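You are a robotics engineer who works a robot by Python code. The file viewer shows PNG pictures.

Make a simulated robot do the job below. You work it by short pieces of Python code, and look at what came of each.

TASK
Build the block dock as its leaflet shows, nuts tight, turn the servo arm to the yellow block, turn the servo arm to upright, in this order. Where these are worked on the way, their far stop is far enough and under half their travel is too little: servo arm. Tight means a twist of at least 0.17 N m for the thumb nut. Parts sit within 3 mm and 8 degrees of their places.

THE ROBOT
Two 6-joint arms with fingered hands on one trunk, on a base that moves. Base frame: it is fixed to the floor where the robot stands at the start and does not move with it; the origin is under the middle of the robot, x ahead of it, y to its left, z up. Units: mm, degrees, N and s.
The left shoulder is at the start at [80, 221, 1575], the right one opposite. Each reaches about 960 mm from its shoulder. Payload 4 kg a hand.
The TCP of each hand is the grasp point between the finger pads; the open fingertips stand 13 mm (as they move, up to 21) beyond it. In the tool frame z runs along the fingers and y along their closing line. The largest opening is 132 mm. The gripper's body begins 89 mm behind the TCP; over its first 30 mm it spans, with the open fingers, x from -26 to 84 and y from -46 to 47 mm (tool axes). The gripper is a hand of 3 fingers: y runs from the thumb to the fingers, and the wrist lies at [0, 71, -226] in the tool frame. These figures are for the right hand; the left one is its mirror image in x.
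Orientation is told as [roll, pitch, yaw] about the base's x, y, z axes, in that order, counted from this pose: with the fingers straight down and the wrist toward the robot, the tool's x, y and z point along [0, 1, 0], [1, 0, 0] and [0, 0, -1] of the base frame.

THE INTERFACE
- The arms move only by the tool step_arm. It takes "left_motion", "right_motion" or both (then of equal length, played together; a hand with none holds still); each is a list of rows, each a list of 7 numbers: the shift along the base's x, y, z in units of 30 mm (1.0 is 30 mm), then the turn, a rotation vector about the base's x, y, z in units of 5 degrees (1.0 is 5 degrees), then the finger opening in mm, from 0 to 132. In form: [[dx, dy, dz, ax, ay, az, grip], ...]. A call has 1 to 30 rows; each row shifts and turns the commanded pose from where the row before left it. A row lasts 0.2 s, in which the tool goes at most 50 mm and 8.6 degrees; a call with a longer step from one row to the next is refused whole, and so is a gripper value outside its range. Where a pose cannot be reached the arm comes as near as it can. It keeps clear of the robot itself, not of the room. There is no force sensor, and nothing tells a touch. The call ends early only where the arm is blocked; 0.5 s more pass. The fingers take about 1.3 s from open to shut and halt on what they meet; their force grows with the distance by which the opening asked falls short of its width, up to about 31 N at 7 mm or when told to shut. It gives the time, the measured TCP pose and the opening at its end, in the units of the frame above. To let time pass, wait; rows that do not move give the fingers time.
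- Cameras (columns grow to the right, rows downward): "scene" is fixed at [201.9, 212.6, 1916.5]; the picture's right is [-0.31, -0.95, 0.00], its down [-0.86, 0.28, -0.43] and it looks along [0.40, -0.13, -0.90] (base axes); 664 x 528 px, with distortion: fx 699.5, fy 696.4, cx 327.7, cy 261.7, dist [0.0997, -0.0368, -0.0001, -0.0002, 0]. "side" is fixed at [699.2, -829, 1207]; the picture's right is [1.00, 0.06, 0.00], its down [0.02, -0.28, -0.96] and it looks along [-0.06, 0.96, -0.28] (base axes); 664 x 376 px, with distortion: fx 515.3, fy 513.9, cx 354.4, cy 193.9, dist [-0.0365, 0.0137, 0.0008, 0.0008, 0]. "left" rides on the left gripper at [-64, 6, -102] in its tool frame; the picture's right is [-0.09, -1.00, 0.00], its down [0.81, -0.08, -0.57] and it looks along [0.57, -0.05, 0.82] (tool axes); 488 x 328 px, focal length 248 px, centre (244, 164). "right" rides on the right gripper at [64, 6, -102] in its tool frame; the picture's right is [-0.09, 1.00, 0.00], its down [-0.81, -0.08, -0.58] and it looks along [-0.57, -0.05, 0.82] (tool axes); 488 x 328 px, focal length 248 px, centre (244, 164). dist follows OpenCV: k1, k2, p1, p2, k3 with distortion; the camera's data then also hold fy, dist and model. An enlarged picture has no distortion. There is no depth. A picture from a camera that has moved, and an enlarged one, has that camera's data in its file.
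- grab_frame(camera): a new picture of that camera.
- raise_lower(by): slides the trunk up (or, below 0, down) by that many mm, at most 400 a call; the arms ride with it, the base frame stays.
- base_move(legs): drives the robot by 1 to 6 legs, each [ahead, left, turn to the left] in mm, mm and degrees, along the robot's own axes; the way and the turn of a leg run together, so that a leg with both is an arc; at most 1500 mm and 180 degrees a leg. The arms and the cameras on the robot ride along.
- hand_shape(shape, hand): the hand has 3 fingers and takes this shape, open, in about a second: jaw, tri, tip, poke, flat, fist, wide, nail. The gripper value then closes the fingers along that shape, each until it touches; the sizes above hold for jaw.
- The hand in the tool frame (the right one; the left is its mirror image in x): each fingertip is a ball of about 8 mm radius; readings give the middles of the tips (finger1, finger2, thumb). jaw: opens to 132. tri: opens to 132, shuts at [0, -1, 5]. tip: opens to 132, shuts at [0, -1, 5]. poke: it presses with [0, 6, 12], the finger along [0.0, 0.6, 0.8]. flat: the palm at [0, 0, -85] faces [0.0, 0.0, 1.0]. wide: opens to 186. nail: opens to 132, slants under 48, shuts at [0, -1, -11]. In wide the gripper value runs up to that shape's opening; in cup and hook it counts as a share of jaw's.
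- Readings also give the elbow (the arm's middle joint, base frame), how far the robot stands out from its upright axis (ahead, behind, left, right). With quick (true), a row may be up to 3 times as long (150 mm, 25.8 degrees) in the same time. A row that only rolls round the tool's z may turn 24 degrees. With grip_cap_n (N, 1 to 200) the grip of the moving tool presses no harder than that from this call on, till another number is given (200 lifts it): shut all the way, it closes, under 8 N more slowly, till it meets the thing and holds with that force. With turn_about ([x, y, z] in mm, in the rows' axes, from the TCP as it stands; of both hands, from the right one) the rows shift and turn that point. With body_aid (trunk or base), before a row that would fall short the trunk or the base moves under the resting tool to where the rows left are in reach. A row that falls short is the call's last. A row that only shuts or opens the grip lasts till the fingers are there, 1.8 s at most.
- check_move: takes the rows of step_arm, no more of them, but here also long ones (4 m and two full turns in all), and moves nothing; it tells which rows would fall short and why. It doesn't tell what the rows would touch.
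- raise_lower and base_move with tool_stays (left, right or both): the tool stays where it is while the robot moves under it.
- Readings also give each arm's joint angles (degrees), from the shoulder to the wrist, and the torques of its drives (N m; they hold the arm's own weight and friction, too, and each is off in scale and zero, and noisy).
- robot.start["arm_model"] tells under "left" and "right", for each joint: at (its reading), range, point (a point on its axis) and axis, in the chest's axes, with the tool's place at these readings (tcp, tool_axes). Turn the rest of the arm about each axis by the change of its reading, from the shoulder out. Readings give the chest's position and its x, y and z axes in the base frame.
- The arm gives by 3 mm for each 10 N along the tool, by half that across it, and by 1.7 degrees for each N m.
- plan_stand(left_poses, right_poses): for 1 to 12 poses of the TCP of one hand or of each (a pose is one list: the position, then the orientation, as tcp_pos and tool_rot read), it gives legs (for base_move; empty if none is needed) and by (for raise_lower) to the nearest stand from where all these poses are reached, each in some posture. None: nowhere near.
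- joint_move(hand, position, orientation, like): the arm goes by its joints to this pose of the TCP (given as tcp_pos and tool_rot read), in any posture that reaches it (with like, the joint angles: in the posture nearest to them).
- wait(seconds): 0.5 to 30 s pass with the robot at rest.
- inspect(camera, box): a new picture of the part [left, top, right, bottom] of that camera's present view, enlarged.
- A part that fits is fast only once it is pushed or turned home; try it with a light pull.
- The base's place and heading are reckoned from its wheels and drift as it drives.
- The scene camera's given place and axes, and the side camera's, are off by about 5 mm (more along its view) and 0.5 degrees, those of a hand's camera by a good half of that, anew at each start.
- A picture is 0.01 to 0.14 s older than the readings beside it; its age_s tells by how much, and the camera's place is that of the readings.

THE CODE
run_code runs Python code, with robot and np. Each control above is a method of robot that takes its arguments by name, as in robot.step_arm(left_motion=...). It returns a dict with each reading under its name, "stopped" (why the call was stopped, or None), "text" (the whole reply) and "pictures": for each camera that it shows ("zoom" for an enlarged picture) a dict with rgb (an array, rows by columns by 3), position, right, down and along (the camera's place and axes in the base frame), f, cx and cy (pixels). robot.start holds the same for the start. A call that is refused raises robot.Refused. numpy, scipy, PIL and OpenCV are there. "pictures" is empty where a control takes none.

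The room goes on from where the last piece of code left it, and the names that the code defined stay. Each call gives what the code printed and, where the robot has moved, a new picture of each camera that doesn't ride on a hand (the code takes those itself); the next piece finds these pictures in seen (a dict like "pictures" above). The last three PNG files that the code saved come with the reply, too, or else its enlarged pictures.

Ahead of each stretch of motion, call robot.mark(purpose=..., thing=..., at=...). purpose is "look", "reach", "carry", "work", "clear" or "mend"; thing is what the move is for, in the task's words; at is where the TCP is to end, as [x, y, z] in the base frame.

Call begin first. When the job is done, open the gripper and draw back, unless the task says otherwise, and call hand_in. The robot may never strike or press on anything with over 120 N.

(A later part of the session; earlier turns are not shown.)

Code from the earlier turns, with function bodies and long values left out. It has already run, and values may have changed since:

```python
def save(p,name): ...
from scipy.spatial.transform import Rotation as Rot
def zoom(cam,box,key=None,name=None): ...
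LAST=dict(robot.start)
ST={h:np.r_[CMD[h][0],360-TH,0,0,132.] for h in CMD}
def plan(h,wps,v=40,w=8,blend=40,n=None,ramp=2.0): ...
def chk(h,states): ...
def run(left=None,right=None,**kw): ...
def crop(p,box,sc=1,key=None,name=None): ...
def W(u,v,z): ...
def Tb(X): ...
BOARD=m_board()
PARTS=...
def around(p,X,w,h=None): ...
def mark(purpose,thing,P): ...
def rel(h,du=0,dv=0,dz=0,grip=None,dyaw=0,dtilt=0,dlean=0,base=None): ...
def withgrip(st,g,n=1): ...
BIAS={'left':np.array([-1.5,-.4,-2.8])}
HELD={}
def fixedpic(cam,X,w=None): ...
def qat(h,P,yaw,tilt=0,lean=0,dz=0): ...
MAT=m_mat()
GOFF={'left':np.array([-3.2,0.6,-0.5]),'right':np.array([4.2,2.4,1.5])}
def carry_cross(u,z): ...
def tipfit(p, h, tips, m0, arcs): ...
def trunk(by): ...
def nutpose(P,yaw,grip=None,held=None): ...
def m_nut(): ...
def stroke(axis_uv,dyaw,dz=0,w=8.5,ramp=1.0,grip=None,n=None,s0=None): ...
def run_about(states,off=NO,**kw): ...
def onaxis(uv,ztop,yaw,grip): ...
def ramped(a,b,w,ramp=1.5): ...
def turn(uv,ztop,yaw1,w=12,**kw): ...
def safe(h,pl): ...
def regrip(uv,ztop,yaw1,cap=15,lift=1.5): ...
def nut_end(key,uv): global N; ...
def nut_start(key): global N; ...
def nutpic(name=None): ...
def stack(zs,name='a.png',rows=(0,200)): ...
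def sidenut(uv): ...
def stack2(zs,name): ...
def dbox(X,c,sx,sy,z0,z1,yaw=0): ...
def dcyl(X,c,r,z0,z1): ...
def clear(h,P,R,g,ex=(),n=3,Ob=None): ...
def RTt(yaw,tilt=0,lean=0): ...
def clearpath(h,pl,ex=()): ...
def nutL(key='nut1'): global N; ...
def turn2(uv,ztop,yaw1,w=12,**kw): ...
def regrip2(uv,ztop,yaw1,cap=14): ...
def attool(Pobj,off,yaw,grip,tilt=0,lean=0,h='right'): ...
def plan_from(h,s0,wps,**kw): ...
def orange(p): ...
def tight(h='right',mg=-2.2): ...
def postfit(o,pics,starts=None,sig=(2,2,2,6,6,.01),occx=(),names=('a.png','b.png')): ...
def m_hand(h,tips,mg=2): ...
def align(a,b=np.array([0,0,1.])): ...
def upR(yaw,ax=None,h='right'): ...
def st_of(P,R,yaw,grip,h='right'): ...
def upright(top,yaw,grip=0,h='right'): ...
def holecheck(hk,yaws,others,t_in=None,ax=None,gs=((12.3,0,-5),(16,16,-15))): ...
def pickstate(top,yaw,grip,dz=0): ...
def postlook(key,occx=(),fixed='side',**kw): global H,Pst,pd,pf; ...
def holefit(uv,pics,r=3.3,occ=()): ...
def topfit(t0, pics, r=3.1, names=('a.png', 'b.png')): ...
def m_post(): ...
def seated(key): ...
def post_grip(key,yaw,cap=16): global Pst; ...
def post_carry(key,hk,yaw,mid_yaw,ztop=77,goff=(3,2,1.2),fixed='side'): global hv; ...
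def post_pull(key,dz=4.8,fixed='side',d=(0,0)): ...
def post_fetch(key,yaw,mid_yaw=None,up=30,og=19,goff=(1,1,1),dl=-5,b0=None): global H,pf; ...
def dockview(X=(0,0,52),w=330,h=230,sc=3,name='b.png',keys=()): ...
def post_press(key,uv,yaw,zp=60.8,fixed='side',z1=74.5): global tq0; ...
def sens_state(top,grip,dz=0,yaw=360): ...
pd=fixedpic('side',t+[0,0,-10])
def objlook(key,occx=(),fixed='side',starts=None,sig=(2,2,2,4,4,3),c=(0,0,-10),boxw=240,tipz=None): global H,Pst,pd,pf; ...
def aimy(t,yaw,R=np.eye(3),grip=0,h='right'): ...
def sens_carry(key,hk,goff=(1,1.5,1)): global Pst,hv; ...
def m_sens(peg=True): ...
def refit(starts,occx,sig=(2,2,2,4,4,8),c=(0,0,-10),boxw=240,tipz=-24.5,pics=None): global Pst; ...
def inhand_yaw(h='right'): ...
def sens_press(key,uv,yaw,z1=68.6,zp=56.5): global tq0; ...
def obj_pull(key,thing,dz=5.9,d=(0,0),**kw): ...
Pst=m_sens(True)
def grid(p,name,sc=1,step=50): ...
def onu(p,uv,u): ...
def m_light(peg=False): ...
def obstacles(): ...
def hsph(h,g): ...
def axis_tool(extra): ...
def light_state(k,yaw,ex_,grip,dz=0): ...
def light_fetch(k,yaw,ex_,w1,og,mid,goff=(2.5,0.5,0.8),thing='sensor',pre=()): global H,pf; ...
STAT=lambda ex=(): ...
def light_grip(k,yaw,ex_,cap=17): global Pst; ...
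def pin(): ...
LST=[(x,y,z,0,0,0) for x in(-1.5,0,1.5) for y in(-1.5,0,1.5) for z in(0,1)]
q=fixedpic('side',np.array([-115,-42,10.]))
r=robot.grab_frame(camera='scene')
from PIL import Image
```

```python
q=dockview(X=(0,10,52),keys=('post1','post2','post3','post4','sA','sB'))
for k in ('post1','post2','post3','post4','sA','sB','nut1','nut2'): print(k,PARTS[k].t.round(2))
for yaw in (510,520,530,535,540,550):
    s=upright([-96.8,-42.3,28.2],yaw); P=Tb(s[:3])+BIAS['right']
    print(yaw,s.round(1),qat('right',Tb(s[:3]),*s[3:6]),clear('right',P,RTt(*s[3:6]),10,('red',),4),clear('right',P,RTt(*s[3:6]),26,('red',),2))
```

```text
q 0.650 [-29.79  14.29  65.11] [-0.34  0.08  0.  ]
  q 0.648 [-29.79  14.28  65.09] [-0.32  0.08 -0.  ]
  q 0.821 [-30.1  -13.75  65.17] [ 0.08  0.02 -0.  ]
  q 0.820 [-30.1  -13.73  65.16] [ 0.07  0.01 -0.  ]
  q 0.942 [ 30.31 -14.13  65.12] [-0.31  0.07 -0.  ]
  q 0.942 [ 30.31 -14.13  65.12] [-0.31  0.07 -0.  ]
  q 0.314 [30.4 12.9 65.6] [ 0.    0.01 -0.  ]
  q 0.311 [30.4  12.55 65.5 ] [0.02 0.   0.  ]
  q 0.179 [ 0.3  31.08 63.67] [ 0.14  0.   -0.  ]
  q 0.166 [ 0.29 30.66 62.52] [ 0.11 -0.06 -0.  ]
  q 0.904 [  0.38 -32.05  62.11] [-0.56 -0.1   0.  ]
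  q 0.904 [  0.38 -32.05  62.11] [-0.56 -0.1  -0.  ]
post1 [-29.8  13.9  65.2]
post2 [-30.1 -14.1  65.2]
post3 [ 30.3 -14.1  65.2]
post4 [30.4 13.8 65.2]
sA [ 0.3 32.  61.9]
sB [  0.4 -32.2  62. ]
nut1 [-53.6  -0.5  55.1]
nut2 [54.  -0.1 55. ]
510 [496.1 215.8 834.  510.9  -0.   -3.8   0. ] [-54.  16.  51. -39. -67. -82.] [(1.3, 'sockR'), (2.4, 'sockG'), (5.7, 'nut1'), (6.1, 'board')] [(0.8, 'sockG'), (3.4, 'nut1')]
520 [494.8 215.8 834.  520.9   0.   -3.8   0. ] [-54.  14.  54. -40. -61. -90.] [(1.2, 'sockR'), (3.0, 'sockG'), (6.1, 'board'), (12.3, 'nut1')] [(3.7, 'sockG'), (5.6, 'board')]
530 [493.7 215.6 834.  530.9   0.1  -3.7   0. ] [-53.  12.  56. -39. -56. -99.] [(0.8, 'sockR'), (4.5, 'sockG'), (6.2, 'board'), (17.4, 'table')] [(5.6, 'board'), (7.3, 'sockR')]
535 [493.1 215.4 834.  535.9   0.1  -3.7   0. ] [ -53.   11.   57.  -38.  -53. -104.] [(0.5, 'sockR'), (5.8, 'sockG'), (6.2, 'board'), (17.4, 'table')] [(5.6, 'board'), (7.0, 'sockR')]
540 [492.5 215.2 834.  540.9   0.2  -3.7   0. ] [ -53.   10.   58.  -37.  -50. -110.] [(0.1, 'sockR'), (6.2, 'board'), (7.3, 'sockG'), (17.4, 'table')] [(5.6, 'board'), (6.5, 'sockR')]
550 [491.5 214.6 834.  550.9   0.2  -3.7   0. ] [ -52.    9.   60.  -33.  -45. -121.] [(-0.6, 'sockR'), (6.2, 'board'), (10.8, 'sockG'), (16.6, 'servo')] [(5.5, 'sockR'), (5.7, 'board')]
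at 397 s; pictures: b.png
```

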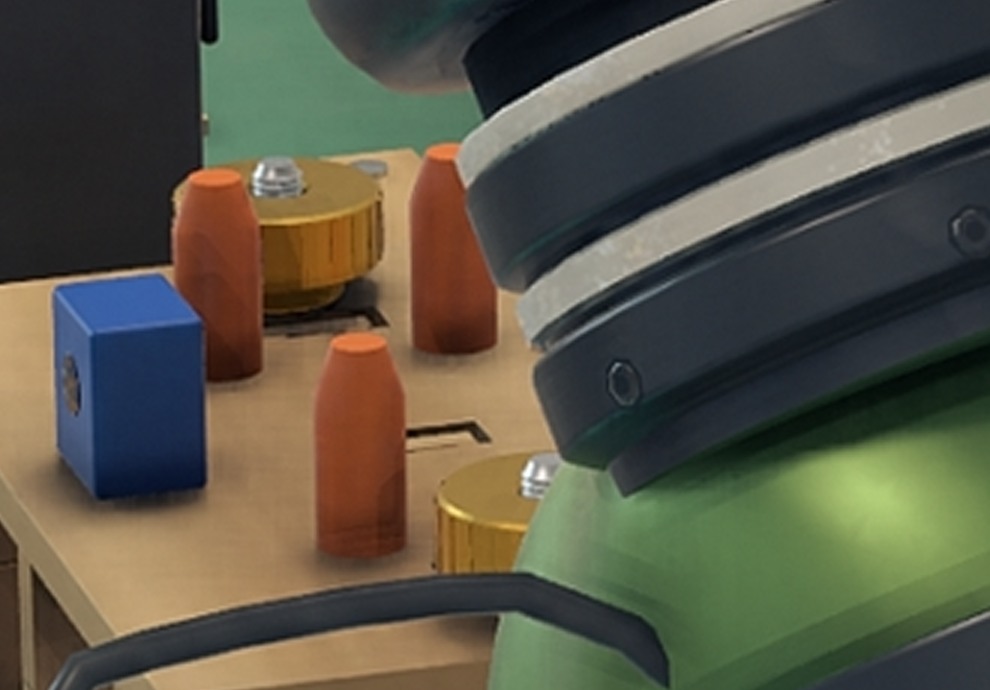

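```python
print(LAST['right_fingertips'],LAST['right_opening'] if 'right_opening' in LAST else [k for k in LAST])
ft=np.array(LAST['right_fingertips'],float)
for yaw in (515,520,525,530,535):
    R=upR(yaw); P=np.array([-96.8,-42.3,28.2])-R@HELD['right'][0]; X=ft@R.T+P
    print(yaw,X.round(1).tolist(),(dbox(X,(-96.8,-42.3),14.4,14.4,0,10.2)-[8,8,9]).round(1),(dbox(X,(-134.8,-42.3),14.4,14.4,0,10.2)-[8,8,9]).round(1))
```

```text
[[12.6, 12.2, 5.5], [-11.3, 2.9, 3.0], [-0.5, -12.3, 2.4]] ['stopped', 'text', 'clock', 'left_tcp_pos', 'left_tool_rot', 'left_finger_gap', 'left_shape', 'left_fingertips', 'left_joint angles', 'left_joint torques', 'left_elbow', 'right_tcp_pos', 'right_tool_rot', 'right_finger_gap', 'right_shape', 'right_fingertips', 'right_joint angles', 'right_joint torques', 'right_elbow', "right joints allow a turn about the tool's z of", 'trunk travel left (down, up)', 'robot x, y, heading', 'stands out', 'chest position', 'chest axes']
515 [[-97.0, -56.3, 17.1], [-114.7, -37.6, 18.7], [-98.5, -28.4, 18.3]] [1.6 5.7 1.5] [24.   7.5 21.9]
520 [[-95.8, -56.3, 17.1], [-115.1, -39.2, 18.7], [-99.7, -28.6, 18.3]] [1.6 6.  1.4] [25.2  7.2 20.8]
525 [[-94.6, -56.1, 17.1], [-115.3, -40.8, 18.7], [-100.9, -28.9, 18.3]] [1.5 6.1 1.2] [26.3  7.  19.6]
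530 [[-93.4, -55.9, 17.1], [-115.3, -42.4, 18.7], [-102.0, -29.3, 18.3]] [1.4 6.2 1. ] [27.4  7.  18.4]
535 [[-92.2, -55.5, 17.1], [-115.2, -44.0, 18.7], [-103.2, -29.8, 18.3]] [1.1 6.1 0.7] [28.5  7.  17.3]
at 397 s; pictures: none, as the robot has not moved
```

```python
w1=rel('right',0,0,50)
BIAS['right']=np.array([1.8,1.8,-4.4])
w2=upright([170,-60,112],482); w3=upright([-55,-56,116],518); w4=upright([-96.8,-42.3,85],522); w5=upright([-96.8,-42.3,43],522)
pl=plan('right',[w1,w2,w3,w4,w5],v=34,w=8,blend=[22,60,22,18],ramp=3); chk('right',pl); clearpath('right',pl,('red','table')); safe('right',pl)
tips=np.array([Tb(s[:3])+BIAS['right']+RTt(*s[3:6])@(HELD['right'][0]+HELD['right'][1]@[0,0,-28]) for s in pl]); print(tips.round(0))
```

```text
right 18 rows; qmin [ -54.  -15.    0.   59.  -38.  -80. -105.] qmax [  8.  12.   0.  99. -31. -57. -94.] maxstep 9.0
  clear [('sockR', (11.5, 17)), ('sockG', (14.3, 17)), ('deck', (19.0, 16)), ('nut1', (19.4, 17)), ('green', (21.0, 0))]
[[296. -49.  -4.]
 [296. -49.  12.]
 [289. -49.  38.]
 [260. -52.  52.]
 [230. -55.  63.]
 [199. -57.  73.]
 [167. -59.  80.]
 [134. -59.  84.]
 [102. -59.  85.]
 [ 69. -58.  86.]
 [ 36. -58.  86.]
 [  3. -57.  87.]
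 [-30. -56.  88.]
 [-62. -53.  81.]
 [-88. -45.  63.]
 [-97. -42.  37.]
 [-97. -42.  21.]
 [-97. -42.  15.]]
at 397 s; pictures: none, as the robot has not moved
```

```python
mark('carry','red light',w5[:3]); run(right=pl); print(LAST['right_fingertips'])
GOFF['right']=np.array([4,0,1.]); OCC=[BOARD,PARTS['deck']]
objlook('red',OCC,sig=(2,2,2,5,5,.01),c=(0,0,-9),starts=LST,tipz=-24,boxw=270)
```

```text
right t 402.0 tcp(table) [-106.3  -43.4   41.9] err [-1.2  1.   1.1] rot err [ 0.   0.1 -0.9] gap 5.4 q [-54.2, 11.5, 0.0, 59.8, -38.6, -64.2, -93.3] chest z 1585.5
[[12.6, 12.2, 5.5], [-11.9, -3.2, 0.6], [0.5, -11.8, 2.8]]
  cam q [0.48, 0.48, 0.46, 0.45, 0.43, 0.29, 0.22] n 339 moved [ 0.83 -0.19  0.   -0.11  0.34  0.15] sd [0.17 0.16 0.15 0.07 0.07 0.08]
  tool [-103.21  -40.57   36.58] cam-given [ 4.8 -0.2  1. ] bias [ 2.06  1.6  -4.22] [-0.1  0.3 -0.7]
  q 0.690 [-97.68 -43.57  42.21] [  3.19  -0.76 -17.21]
  q 0.689 [-97.66 -43.57  42.22] [  3.15  -0.7  -17.  ]
  q 0.688 [-97.65 -43.57  42.22] [  3.15  -0.69 -16.93]
  in hand [ 6.17  1.56 -5.55]
  sd [0.1 0.1 0.2 0.7 0.8 0. ] axis(T) [-1.7 -2.8] axis(tool) [-0.9  7.2] ('tip', array([-97. , -42.4,  18.2]))
at 402 s; pictures: scene, side, a.png, b.png
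```

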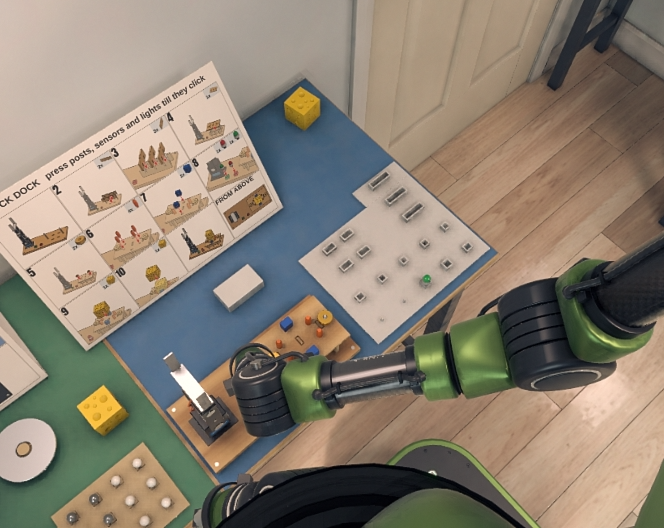

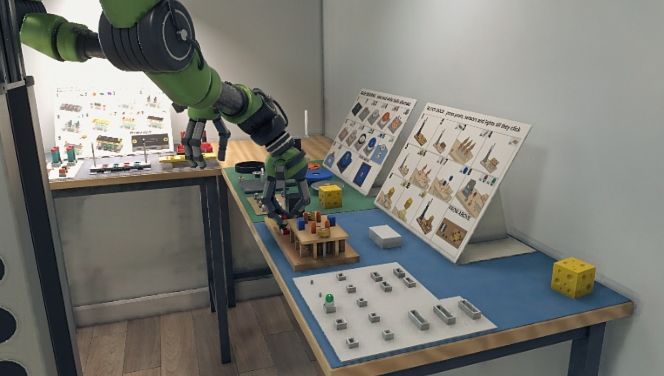

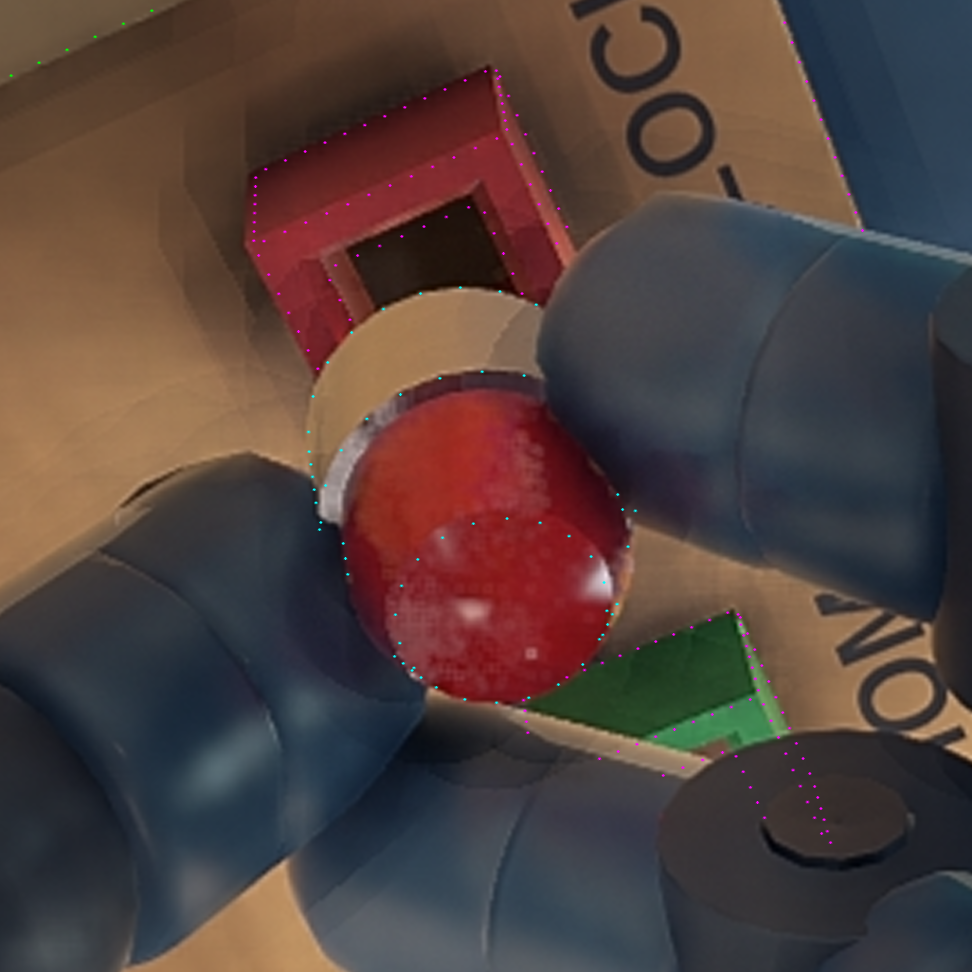

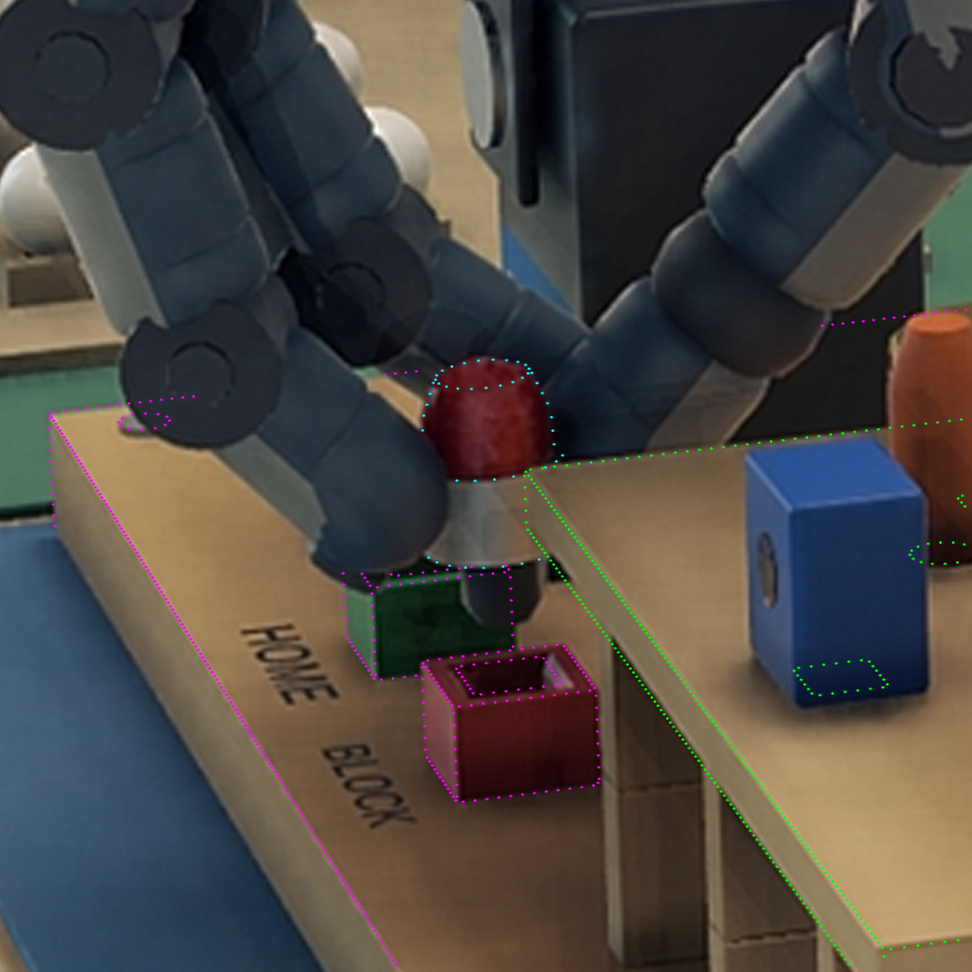

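```python
a=upright([-96.8,-42.3,39],522); b=upright([-96.8,-42.3,29.3],522)
pl=plan('right',[a,b],v=4,w=2,blend=1,ramp=1.5); print(len(pl)); mark('carry','red light',b[:3]); tq0=np.array(LAST['right_joint torques'])
run(right=pl); print(LAST['right_fingertips'],np.array(LAST['right_joint torques'])-tq0)
objlook('red',OCC,sig=(2,2,2,3,3,.01),c=(0,0,-9),starts=LST,tipz=-26.5,boxw=270)
```

```text
6
right t 403.7 tcp(table) [-106.5  -40.5   31.2] err [0.6 2.  3.3] rot err [-0.1  0.1 -0.7] gap 5.2 q [-52.1, 12.8, 0.0, 56.7, -35.1, -61.3, -95.1] chest z 1585.6
[[12.9, 11.2, 5.0], [-11.9, -3.2, 0.6], [0.0, -12.4, 2.9]] [-1.1 -2.2  0.2 -3.3  0.1  0.2  0.1]
  cam q [0.52, 0.51, 0.51, 0.5, 0.5, 0.47, 0.33] n 271 moved [ 1.51 -0.55 -0.73  0.3   0.41  0.01] sd [0.15 0.22 0.2  0.1  0.07 0.08]
  tool [-103.76  -39.46   25.71] cam-given [ 5.5 -0.5  0.3] bias [ 0.78  1.69 -2.2 ] [ 0.1  0.5 -0.6]
  q 0.731 [-97.65 -41.59  33.2 ] [ -1.26  -1.96 -17.38]
  q 0.730 [-97.65 -41.59  33.2 ] [ -1.26  -1.96 -17.36]
  q 0.730 [-97.66 -41.59  33.2 ] [ -1.25  -1.97 -17.32]
  in hand [ 6.31  1.08 -7.55]
  sd [0.1 0.1 0.2 0.6 0.8 0. ] axis(T) [-1.5  1.8] axis(tool) [-3.2  5.8] ('tip', array([-97. , -42.4,   6.7]))
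at 404 s; pictures: scene, side, a.png, b.png
```

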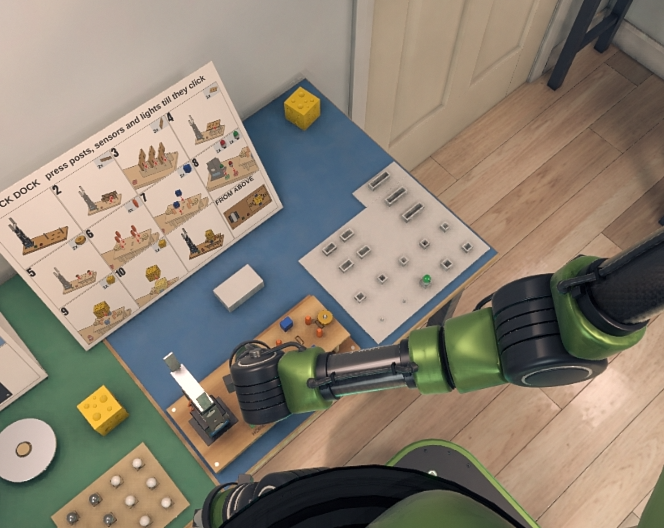

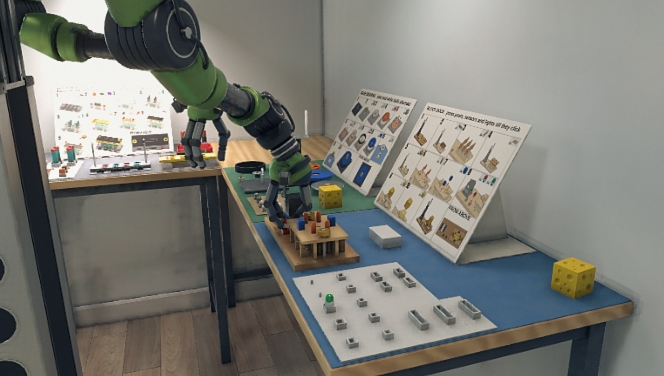

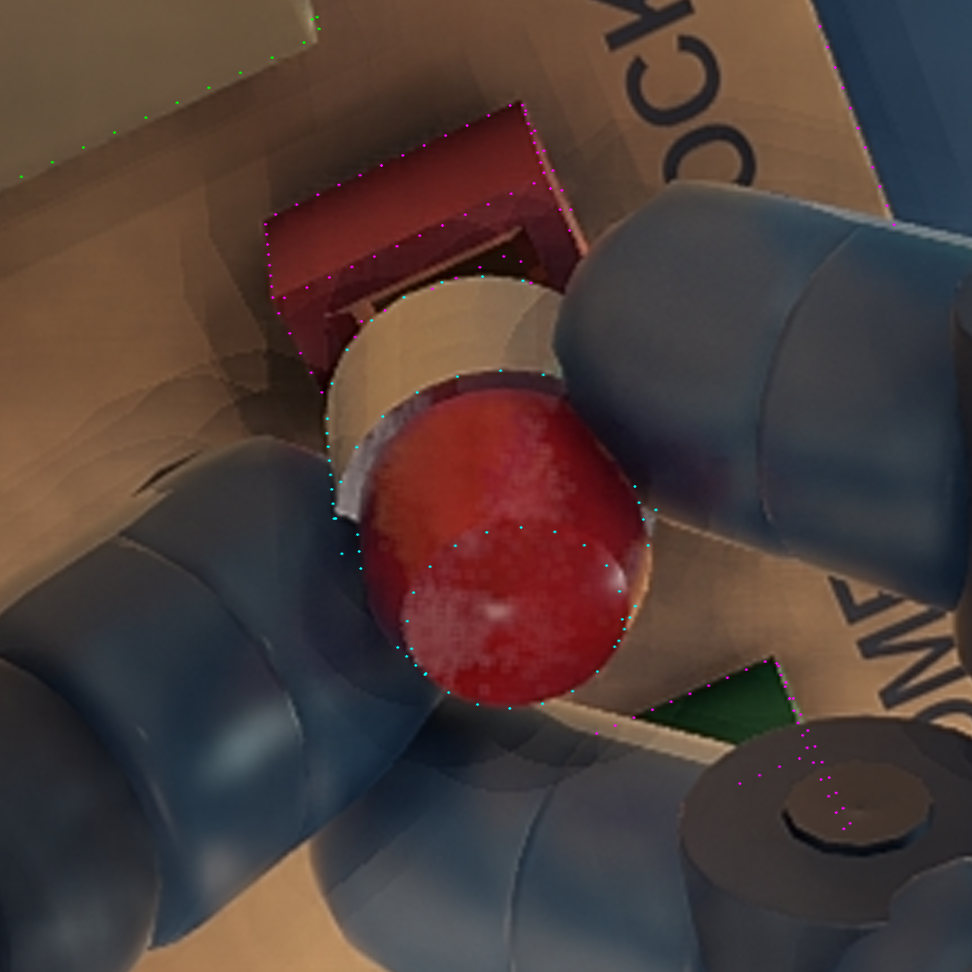

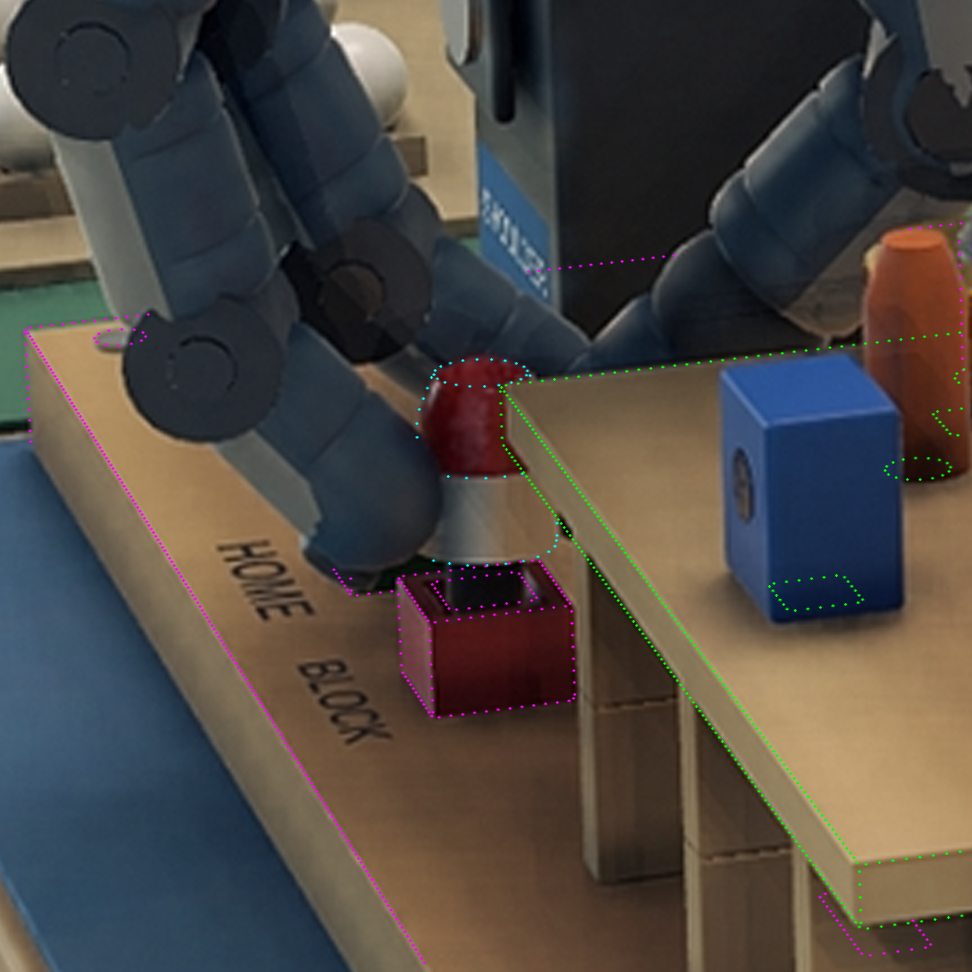

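```python
q=crop(pd,around(pd,np.array([-96.8,-42.3,14]),90,70),10); im=q['rgb'].astype(float); Image.fromarray((255*(im/255)**0.6).astype(np.uint8)).save('a.png')
z=zoom('scene',[195,125,265,181]); save(z,'b.png'); print(z['rgb'].shape)
z=zoom('scene',[212,128,246,155]); Image.fromarray(z['rgb']).resize((1000,795),Image.BICUBIC).save('c.png')
```

```text
(524, 664, 3)
at 404 s; pictures: a.png, b.png, c.png
```

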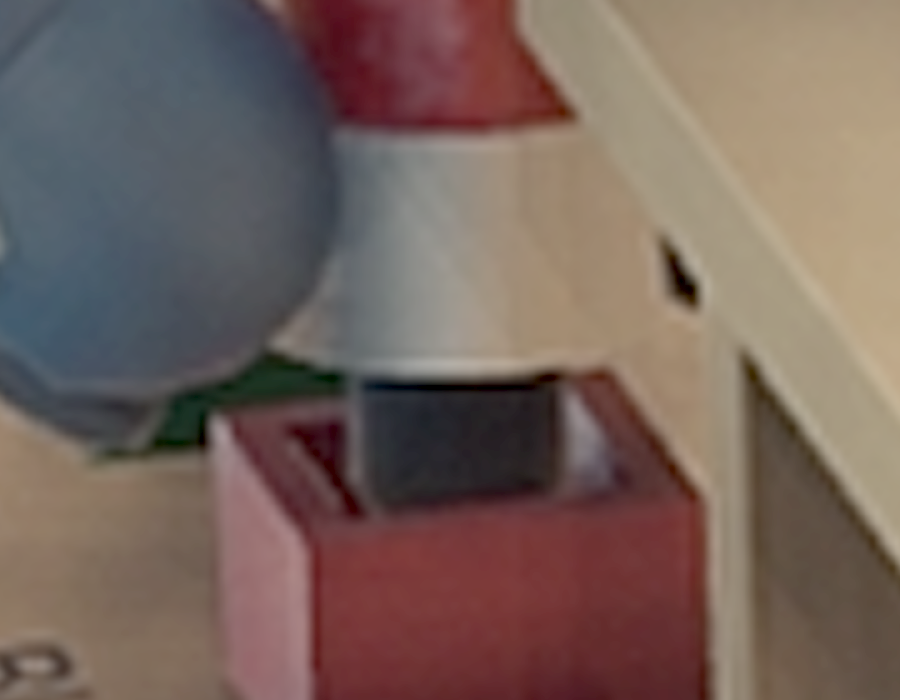

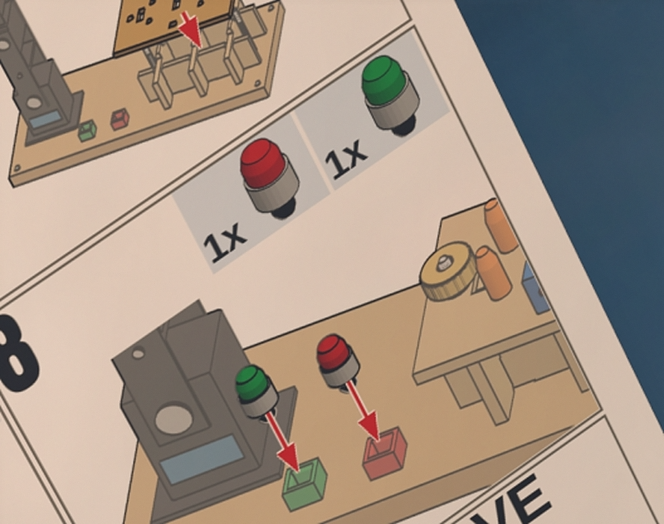

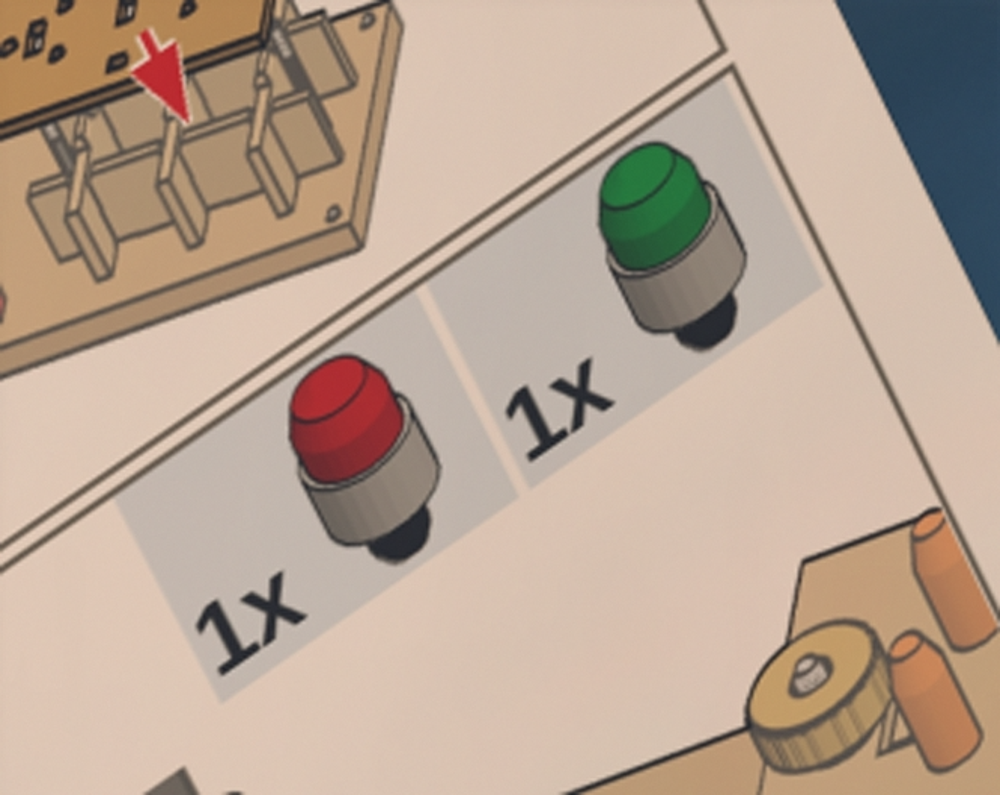

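```python
g=rel('right',1.2,-1.1,0); mark('work','red light',g[:3])
run(right=plan('right',[g],v=1.0,ramp=1)); print(LAST['right_fingertips'],np.array(LAST['right_joint torques'])-tq0)
objlook('red',OCC,sig=(2,2,2,3,3,.01),c=(0,0,-9),starts=[(0,0,z,0,0,0) for z in(0,-1,-2,-3,1)],tipz=-26.5,boxw=270)
```

```text
right t 404.4 tcp(table) [-106.   -42.2   31.2] err [0.  2.6 3.3] rot err [-0.   0.1 -0.8] gap 5.4 q [-52.1, 12.5, 0.0, 57.1, -35.1, -61.4, -95.1] chest z 1585.5
[[12.9, 11.2, 5.0], [-11.9, -3.2, 0.6], [0.0, -12.4, 2.9]] [-1.1 -4.9 -0.2 -3.   0.2 -0.3 -0.1]
  cam q [0.51, 0.51, 0.51, 0.51, 0.5, 0.28, 0.25] n 267 moved [-0.56 -0.96 -0.85  0.18  0.39 -0.05] sd [0.15 0.14 0.14 0.07 0.07 0.09]
  tool [-103.27  -39.62   26.11] cam-given [ 3.4 -1.   0.1] bias [ 0.08  2.63 -1.8 ] [ 0.   0.4 -0.7]
  q 0.734 [-97.39 -41.74  33.02] [ -0.63  -1.55 -17.46]
  q 0.734 [-97.39 -41.74  33.02] [ -0.63  -1.55 -17.46]
  q 0.734 [-97.39 -41.74  33.02] [ -0.64  -1.54 -17.46]
  in hand [ 6.11  1.06 -6.94]
  sd [0.1 0.1 0.2 0.6 0.8 0. ] axis(T) [-1.3  1.1] axis(tool) [-2.6  6.4] ('tip', array([-96.8, -42.2,   6.5]))
at 404 s; pictures: scene, side, a.png, b.png
```

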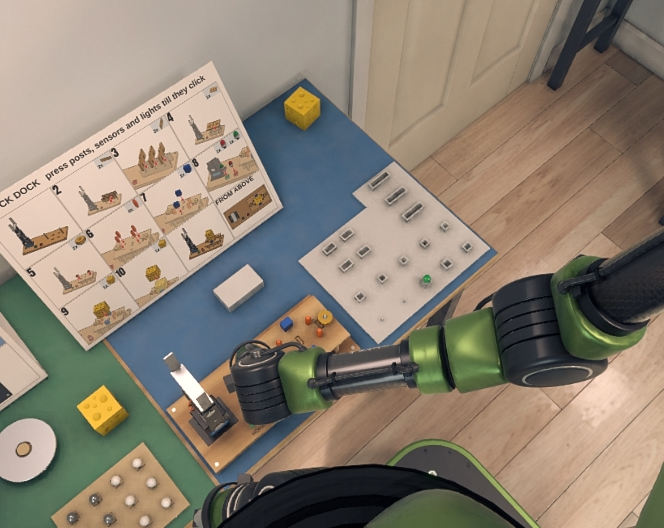

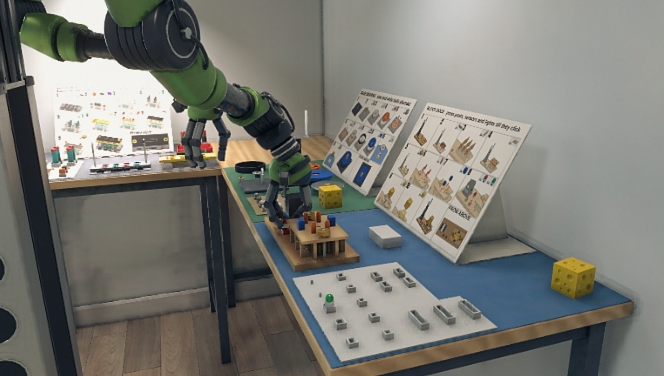

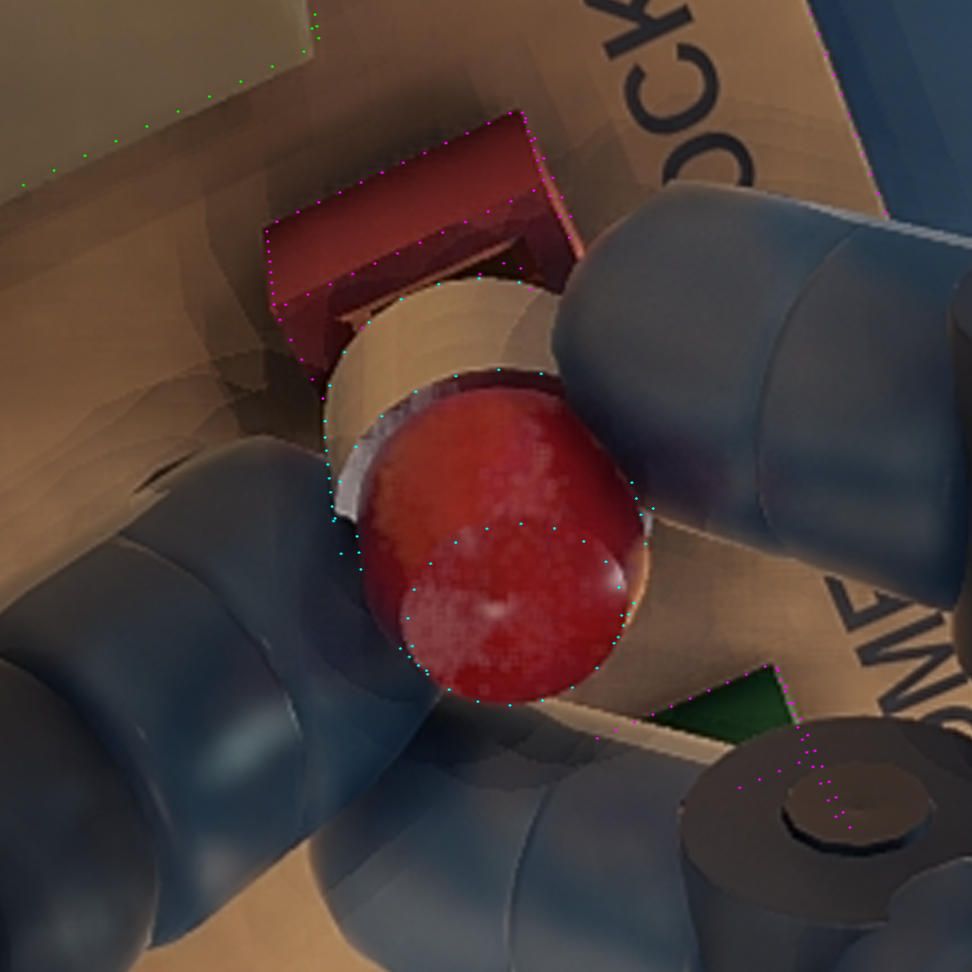

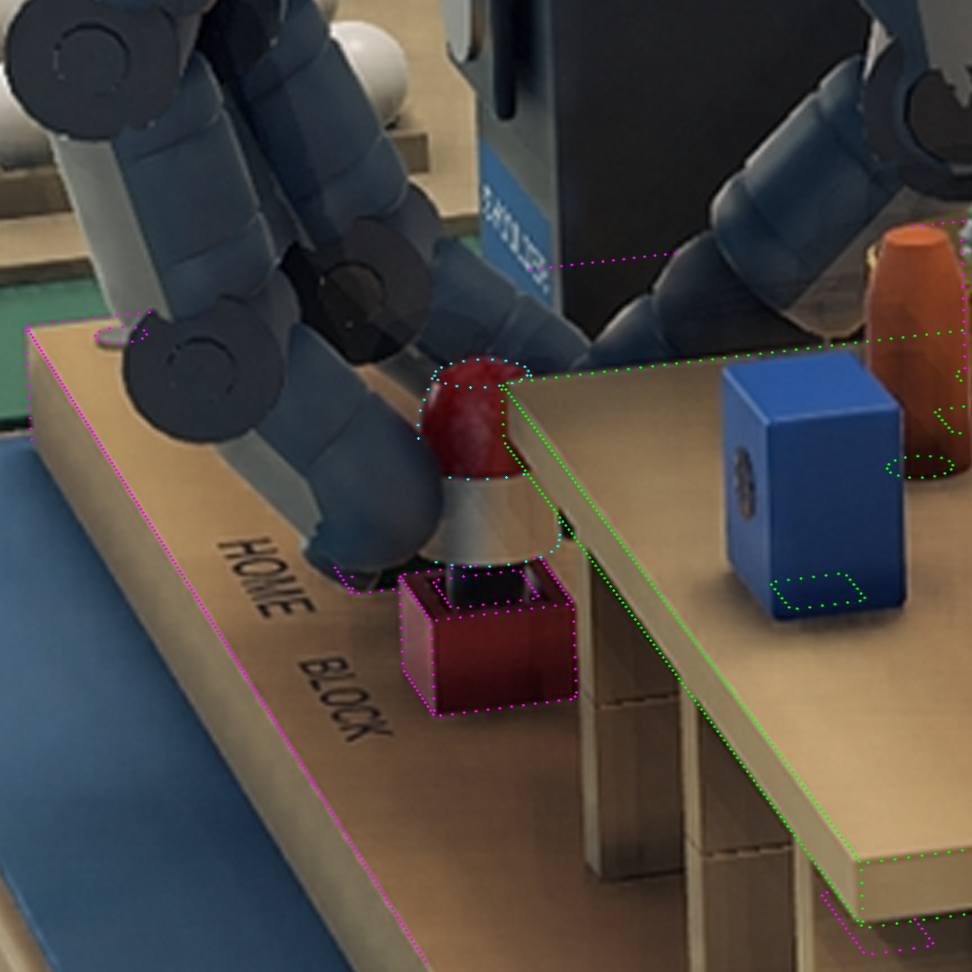

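```python
def twist(h,deg,d=(0,0,0),s0=None,off=None):
    s0=ST[h] if s0 is None else s0; R=RTt(*s0[3:6]); P=Tb(s0[:3]); off=HELD[h][0] if off is None else off; p=P+R@off
    s=s0.copy(); s[3]+=deg; R2=RTt(*s[3:6]); s[:3]=W(*(p+np.array(d)-R2@off)); return s
g=twist('right',-8,(-0.7,0.6,0)); print(ST['right'],g, Rot.from_matrix(RTt(*g[3:6])@RTt(*ST['right'][3:6]).T).as_rotvec(degrees=True))
pl=plan('right',[g],v=2,w=2.2,ramp=1); clearpath('right',pl,('red','table','sockR','board'))
mark('work','red light',g[:3]); run(right=pl); print(LAST['right_fingertips'],np.array(LAST['right_joint torques'])-tq0)
objlook('red',OCC,sig=(2,2,2,3,3,.01),c=(0,0,-9),starts=[(0,0,z,0,0,0) for z in(0,-1,-2,-3,1)],tipz=-26.,boxw=270)
```

```text
[495.6 214.7 835.9 522.6  -0.7  -6.9   0. ] [496.7 215.6 835.9 514.6  -0.7  -6.9   0. ] [-0. -0. -8.]
  clear [('sockG', (6.5, 4)), ('nut1', (9.4, 4)), ('deck', (12.2, 4)), ('servo', (12.6, 4))]
right t 406.1 tcp(table) [-106.2  -39.7   29.8] err [1.1 2.5 1.9] rot err [ 0.  -0.1 -0.9] gap 5.4 q [-52.4, 13.8, 0.0, 55.2, -35.8, -65.4, -87.5] chest z 1585.5
[[12.9, 11.2, 5.0], [-11.9, -3.2, 0.6], [0.0, -12.4, 2.9]] [-1.9 -2.3 -0.3 -3.1  0.2 -0.1  0.1]
  cam q [0.53, 0.52, 0.51, 0.51, 0.45, 0.43, 0.28] n 264 moved [-0.33 -0.71 -0.77  0.29  0.24  0.06] sd [0.22 0.17 0.17 0.08 0.1  0.09]
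  tool [-102.78  -38.81   24.74] cam-given [ 3.7 -0.7  0.2] bias [ 0.92  2.05 -3.17] [ 0.2  0.3 -0.7]
  q 0.712 [-96.55 -41.77  32.2 ] [ -1.27   0.23 -25.52]
  q 0.712 [-96.55 -41.77  32.2 ] [ -1.27   0.23 -25.52]
  q 0.712 [-96.55 -41.78  32.21] [ -1.27   0.24 -25.52]
  in hand [ 6.76  0.84 -7.53]
  sd [0.1 0.1 0.2 0.6 0.7 0. ] axis(T) [0.7 1. ] axis(tool) [-0.8  5.6] ('tip', array([-96.9, -42.2,   6.2]))
at 406 s; pictures: scene, side, a.png, b.png
```

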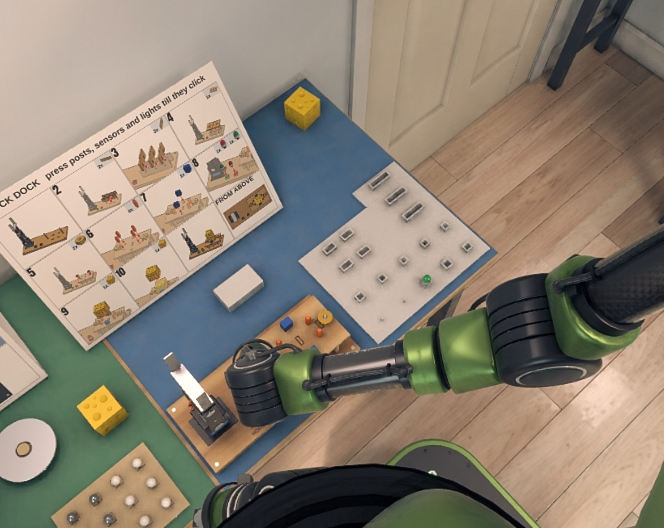

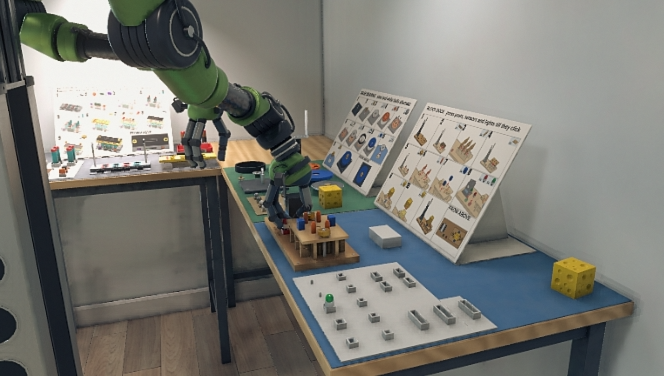

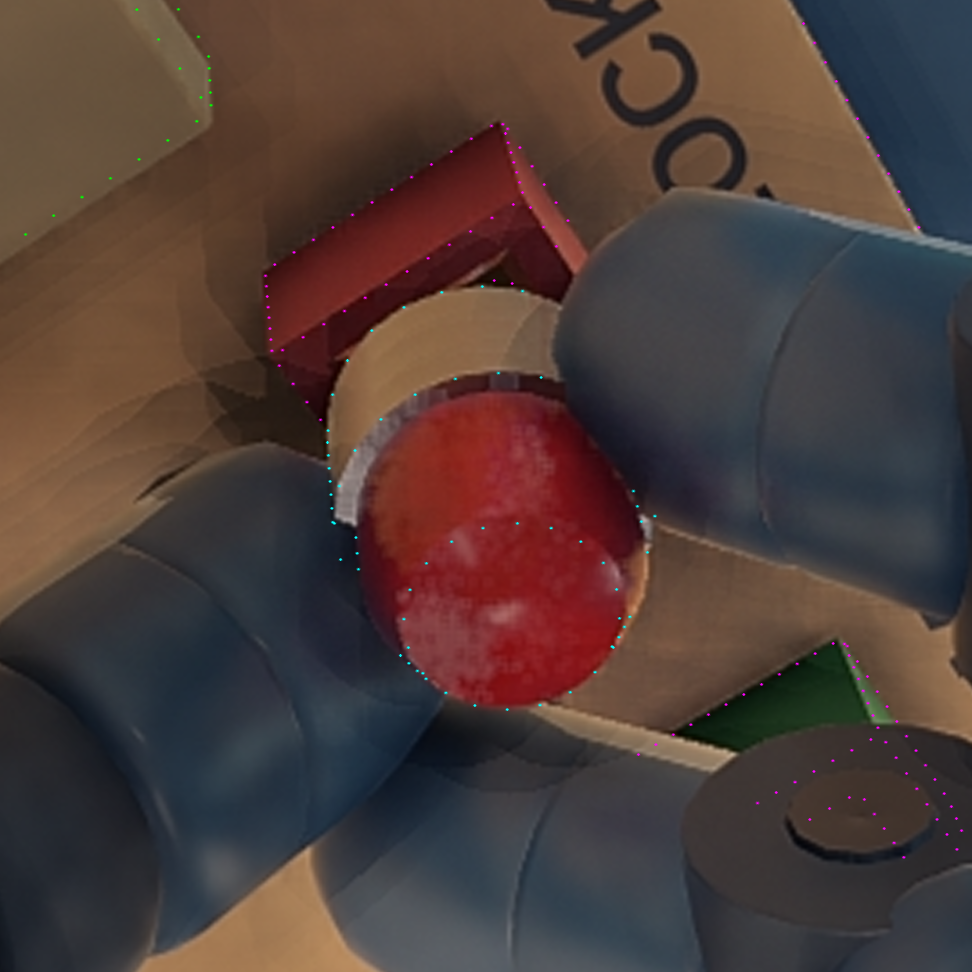

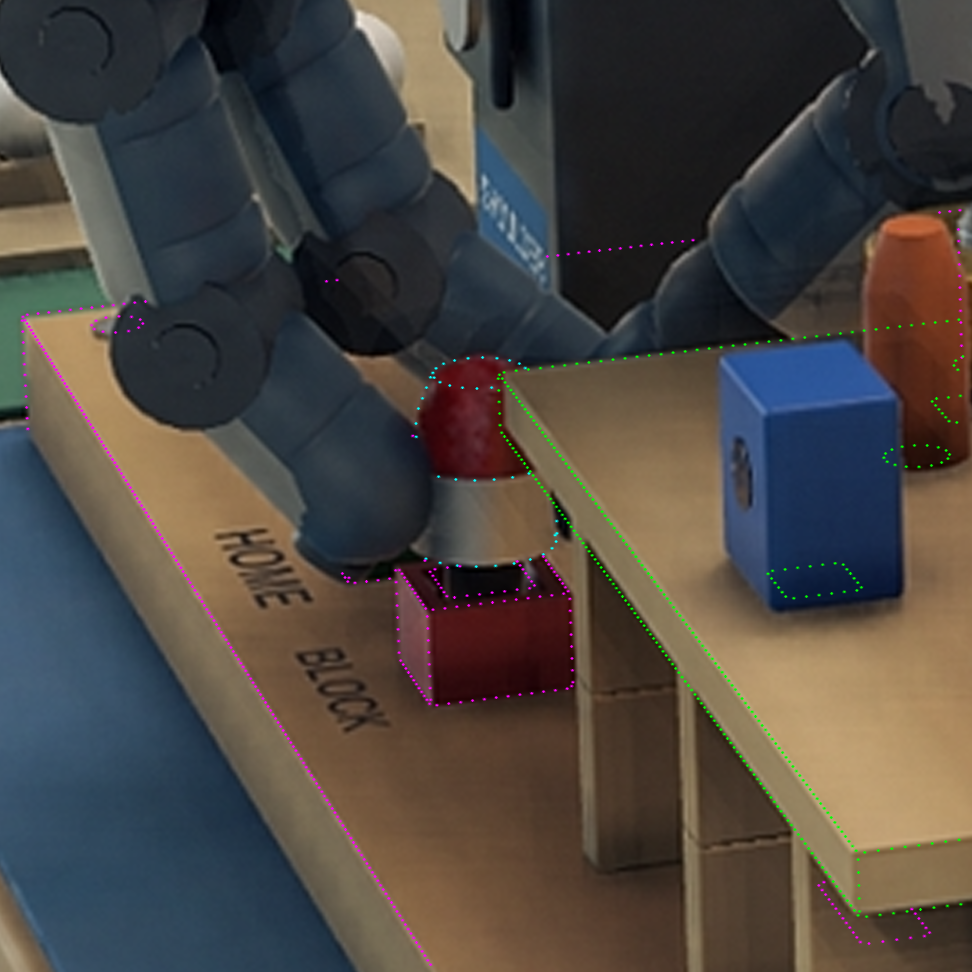

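```python
g=twist('right',8,(0,-0.2,-4.5))
pl=plan('right',[g],v=1.3,w=2.2,ramp=1)
mark('work','red light',g[:3]); run(right=pl); print(LAST['right_fingertips'],np.array(LAST['right_joint torques'])-tq0)
objlook('red',OCC,sig=(2,2,2,2,2,.01),c=(0,0,-9),starts=[(0,0,z,0,0,0) for z in(0,-1,-2,1,2)],tipz=-26.,boxw=270)
```

```text
right t 407.5 tcp(table) [-105.7  -41.1   27. ] err [0.8 1.7 3.6] rot err [ 0.2  0.1 -1. ] gap 5.4 q [-52.1, 12.8, 0.0, 56.0, -35.5, -60.5, -94.3] chest z 1585.5
[[12.9, 11.2, 5.0], [-11.9, -3.2, 0.6], [0.0, -12.4, 2.9]] [ 0.3 -5.9 -0.1 -3.3  0.3 -0.  -0. ]
  cam q [0.51, 0.49, 0.43, 0.42, 0.25, 0.18, 0.14] n 254 moved [ 1.47 -1.33 -0.82 -0.02  0.23  0.06] sd [0.14 0.12 0.13 0.07 0.06 0.1 ]
  tool [-102.47  -39.59   22.53] cam-given [ 5.5 -1.3  0.2] bias [ 1.57  2.36 -0.88] [-0.1  0.5 -0.8]
  q 0.760 [-96.67 -41.48  29.09] [ -1.39  -0.77 -17.58]
  q 0.760 [-96.67 -41.48  29.09] [ -1.42  -0.76 -17.58]
  q 0.760 [-96.67 -41.48  29.1 ] [ -1.39  -0.77 -17.58]
  in hand [ 5.97  0.84 -6.63]
  sd [0.1 0.1 0.2 0.6 0.8 0. ] axis(T) [-0.3  1.6] axis(tool) [-1.9  5.8] ('tip', array([-96.5, -42.2,   3.1]))
at 407 s; pictures: scene, side, a.png, b.png
```

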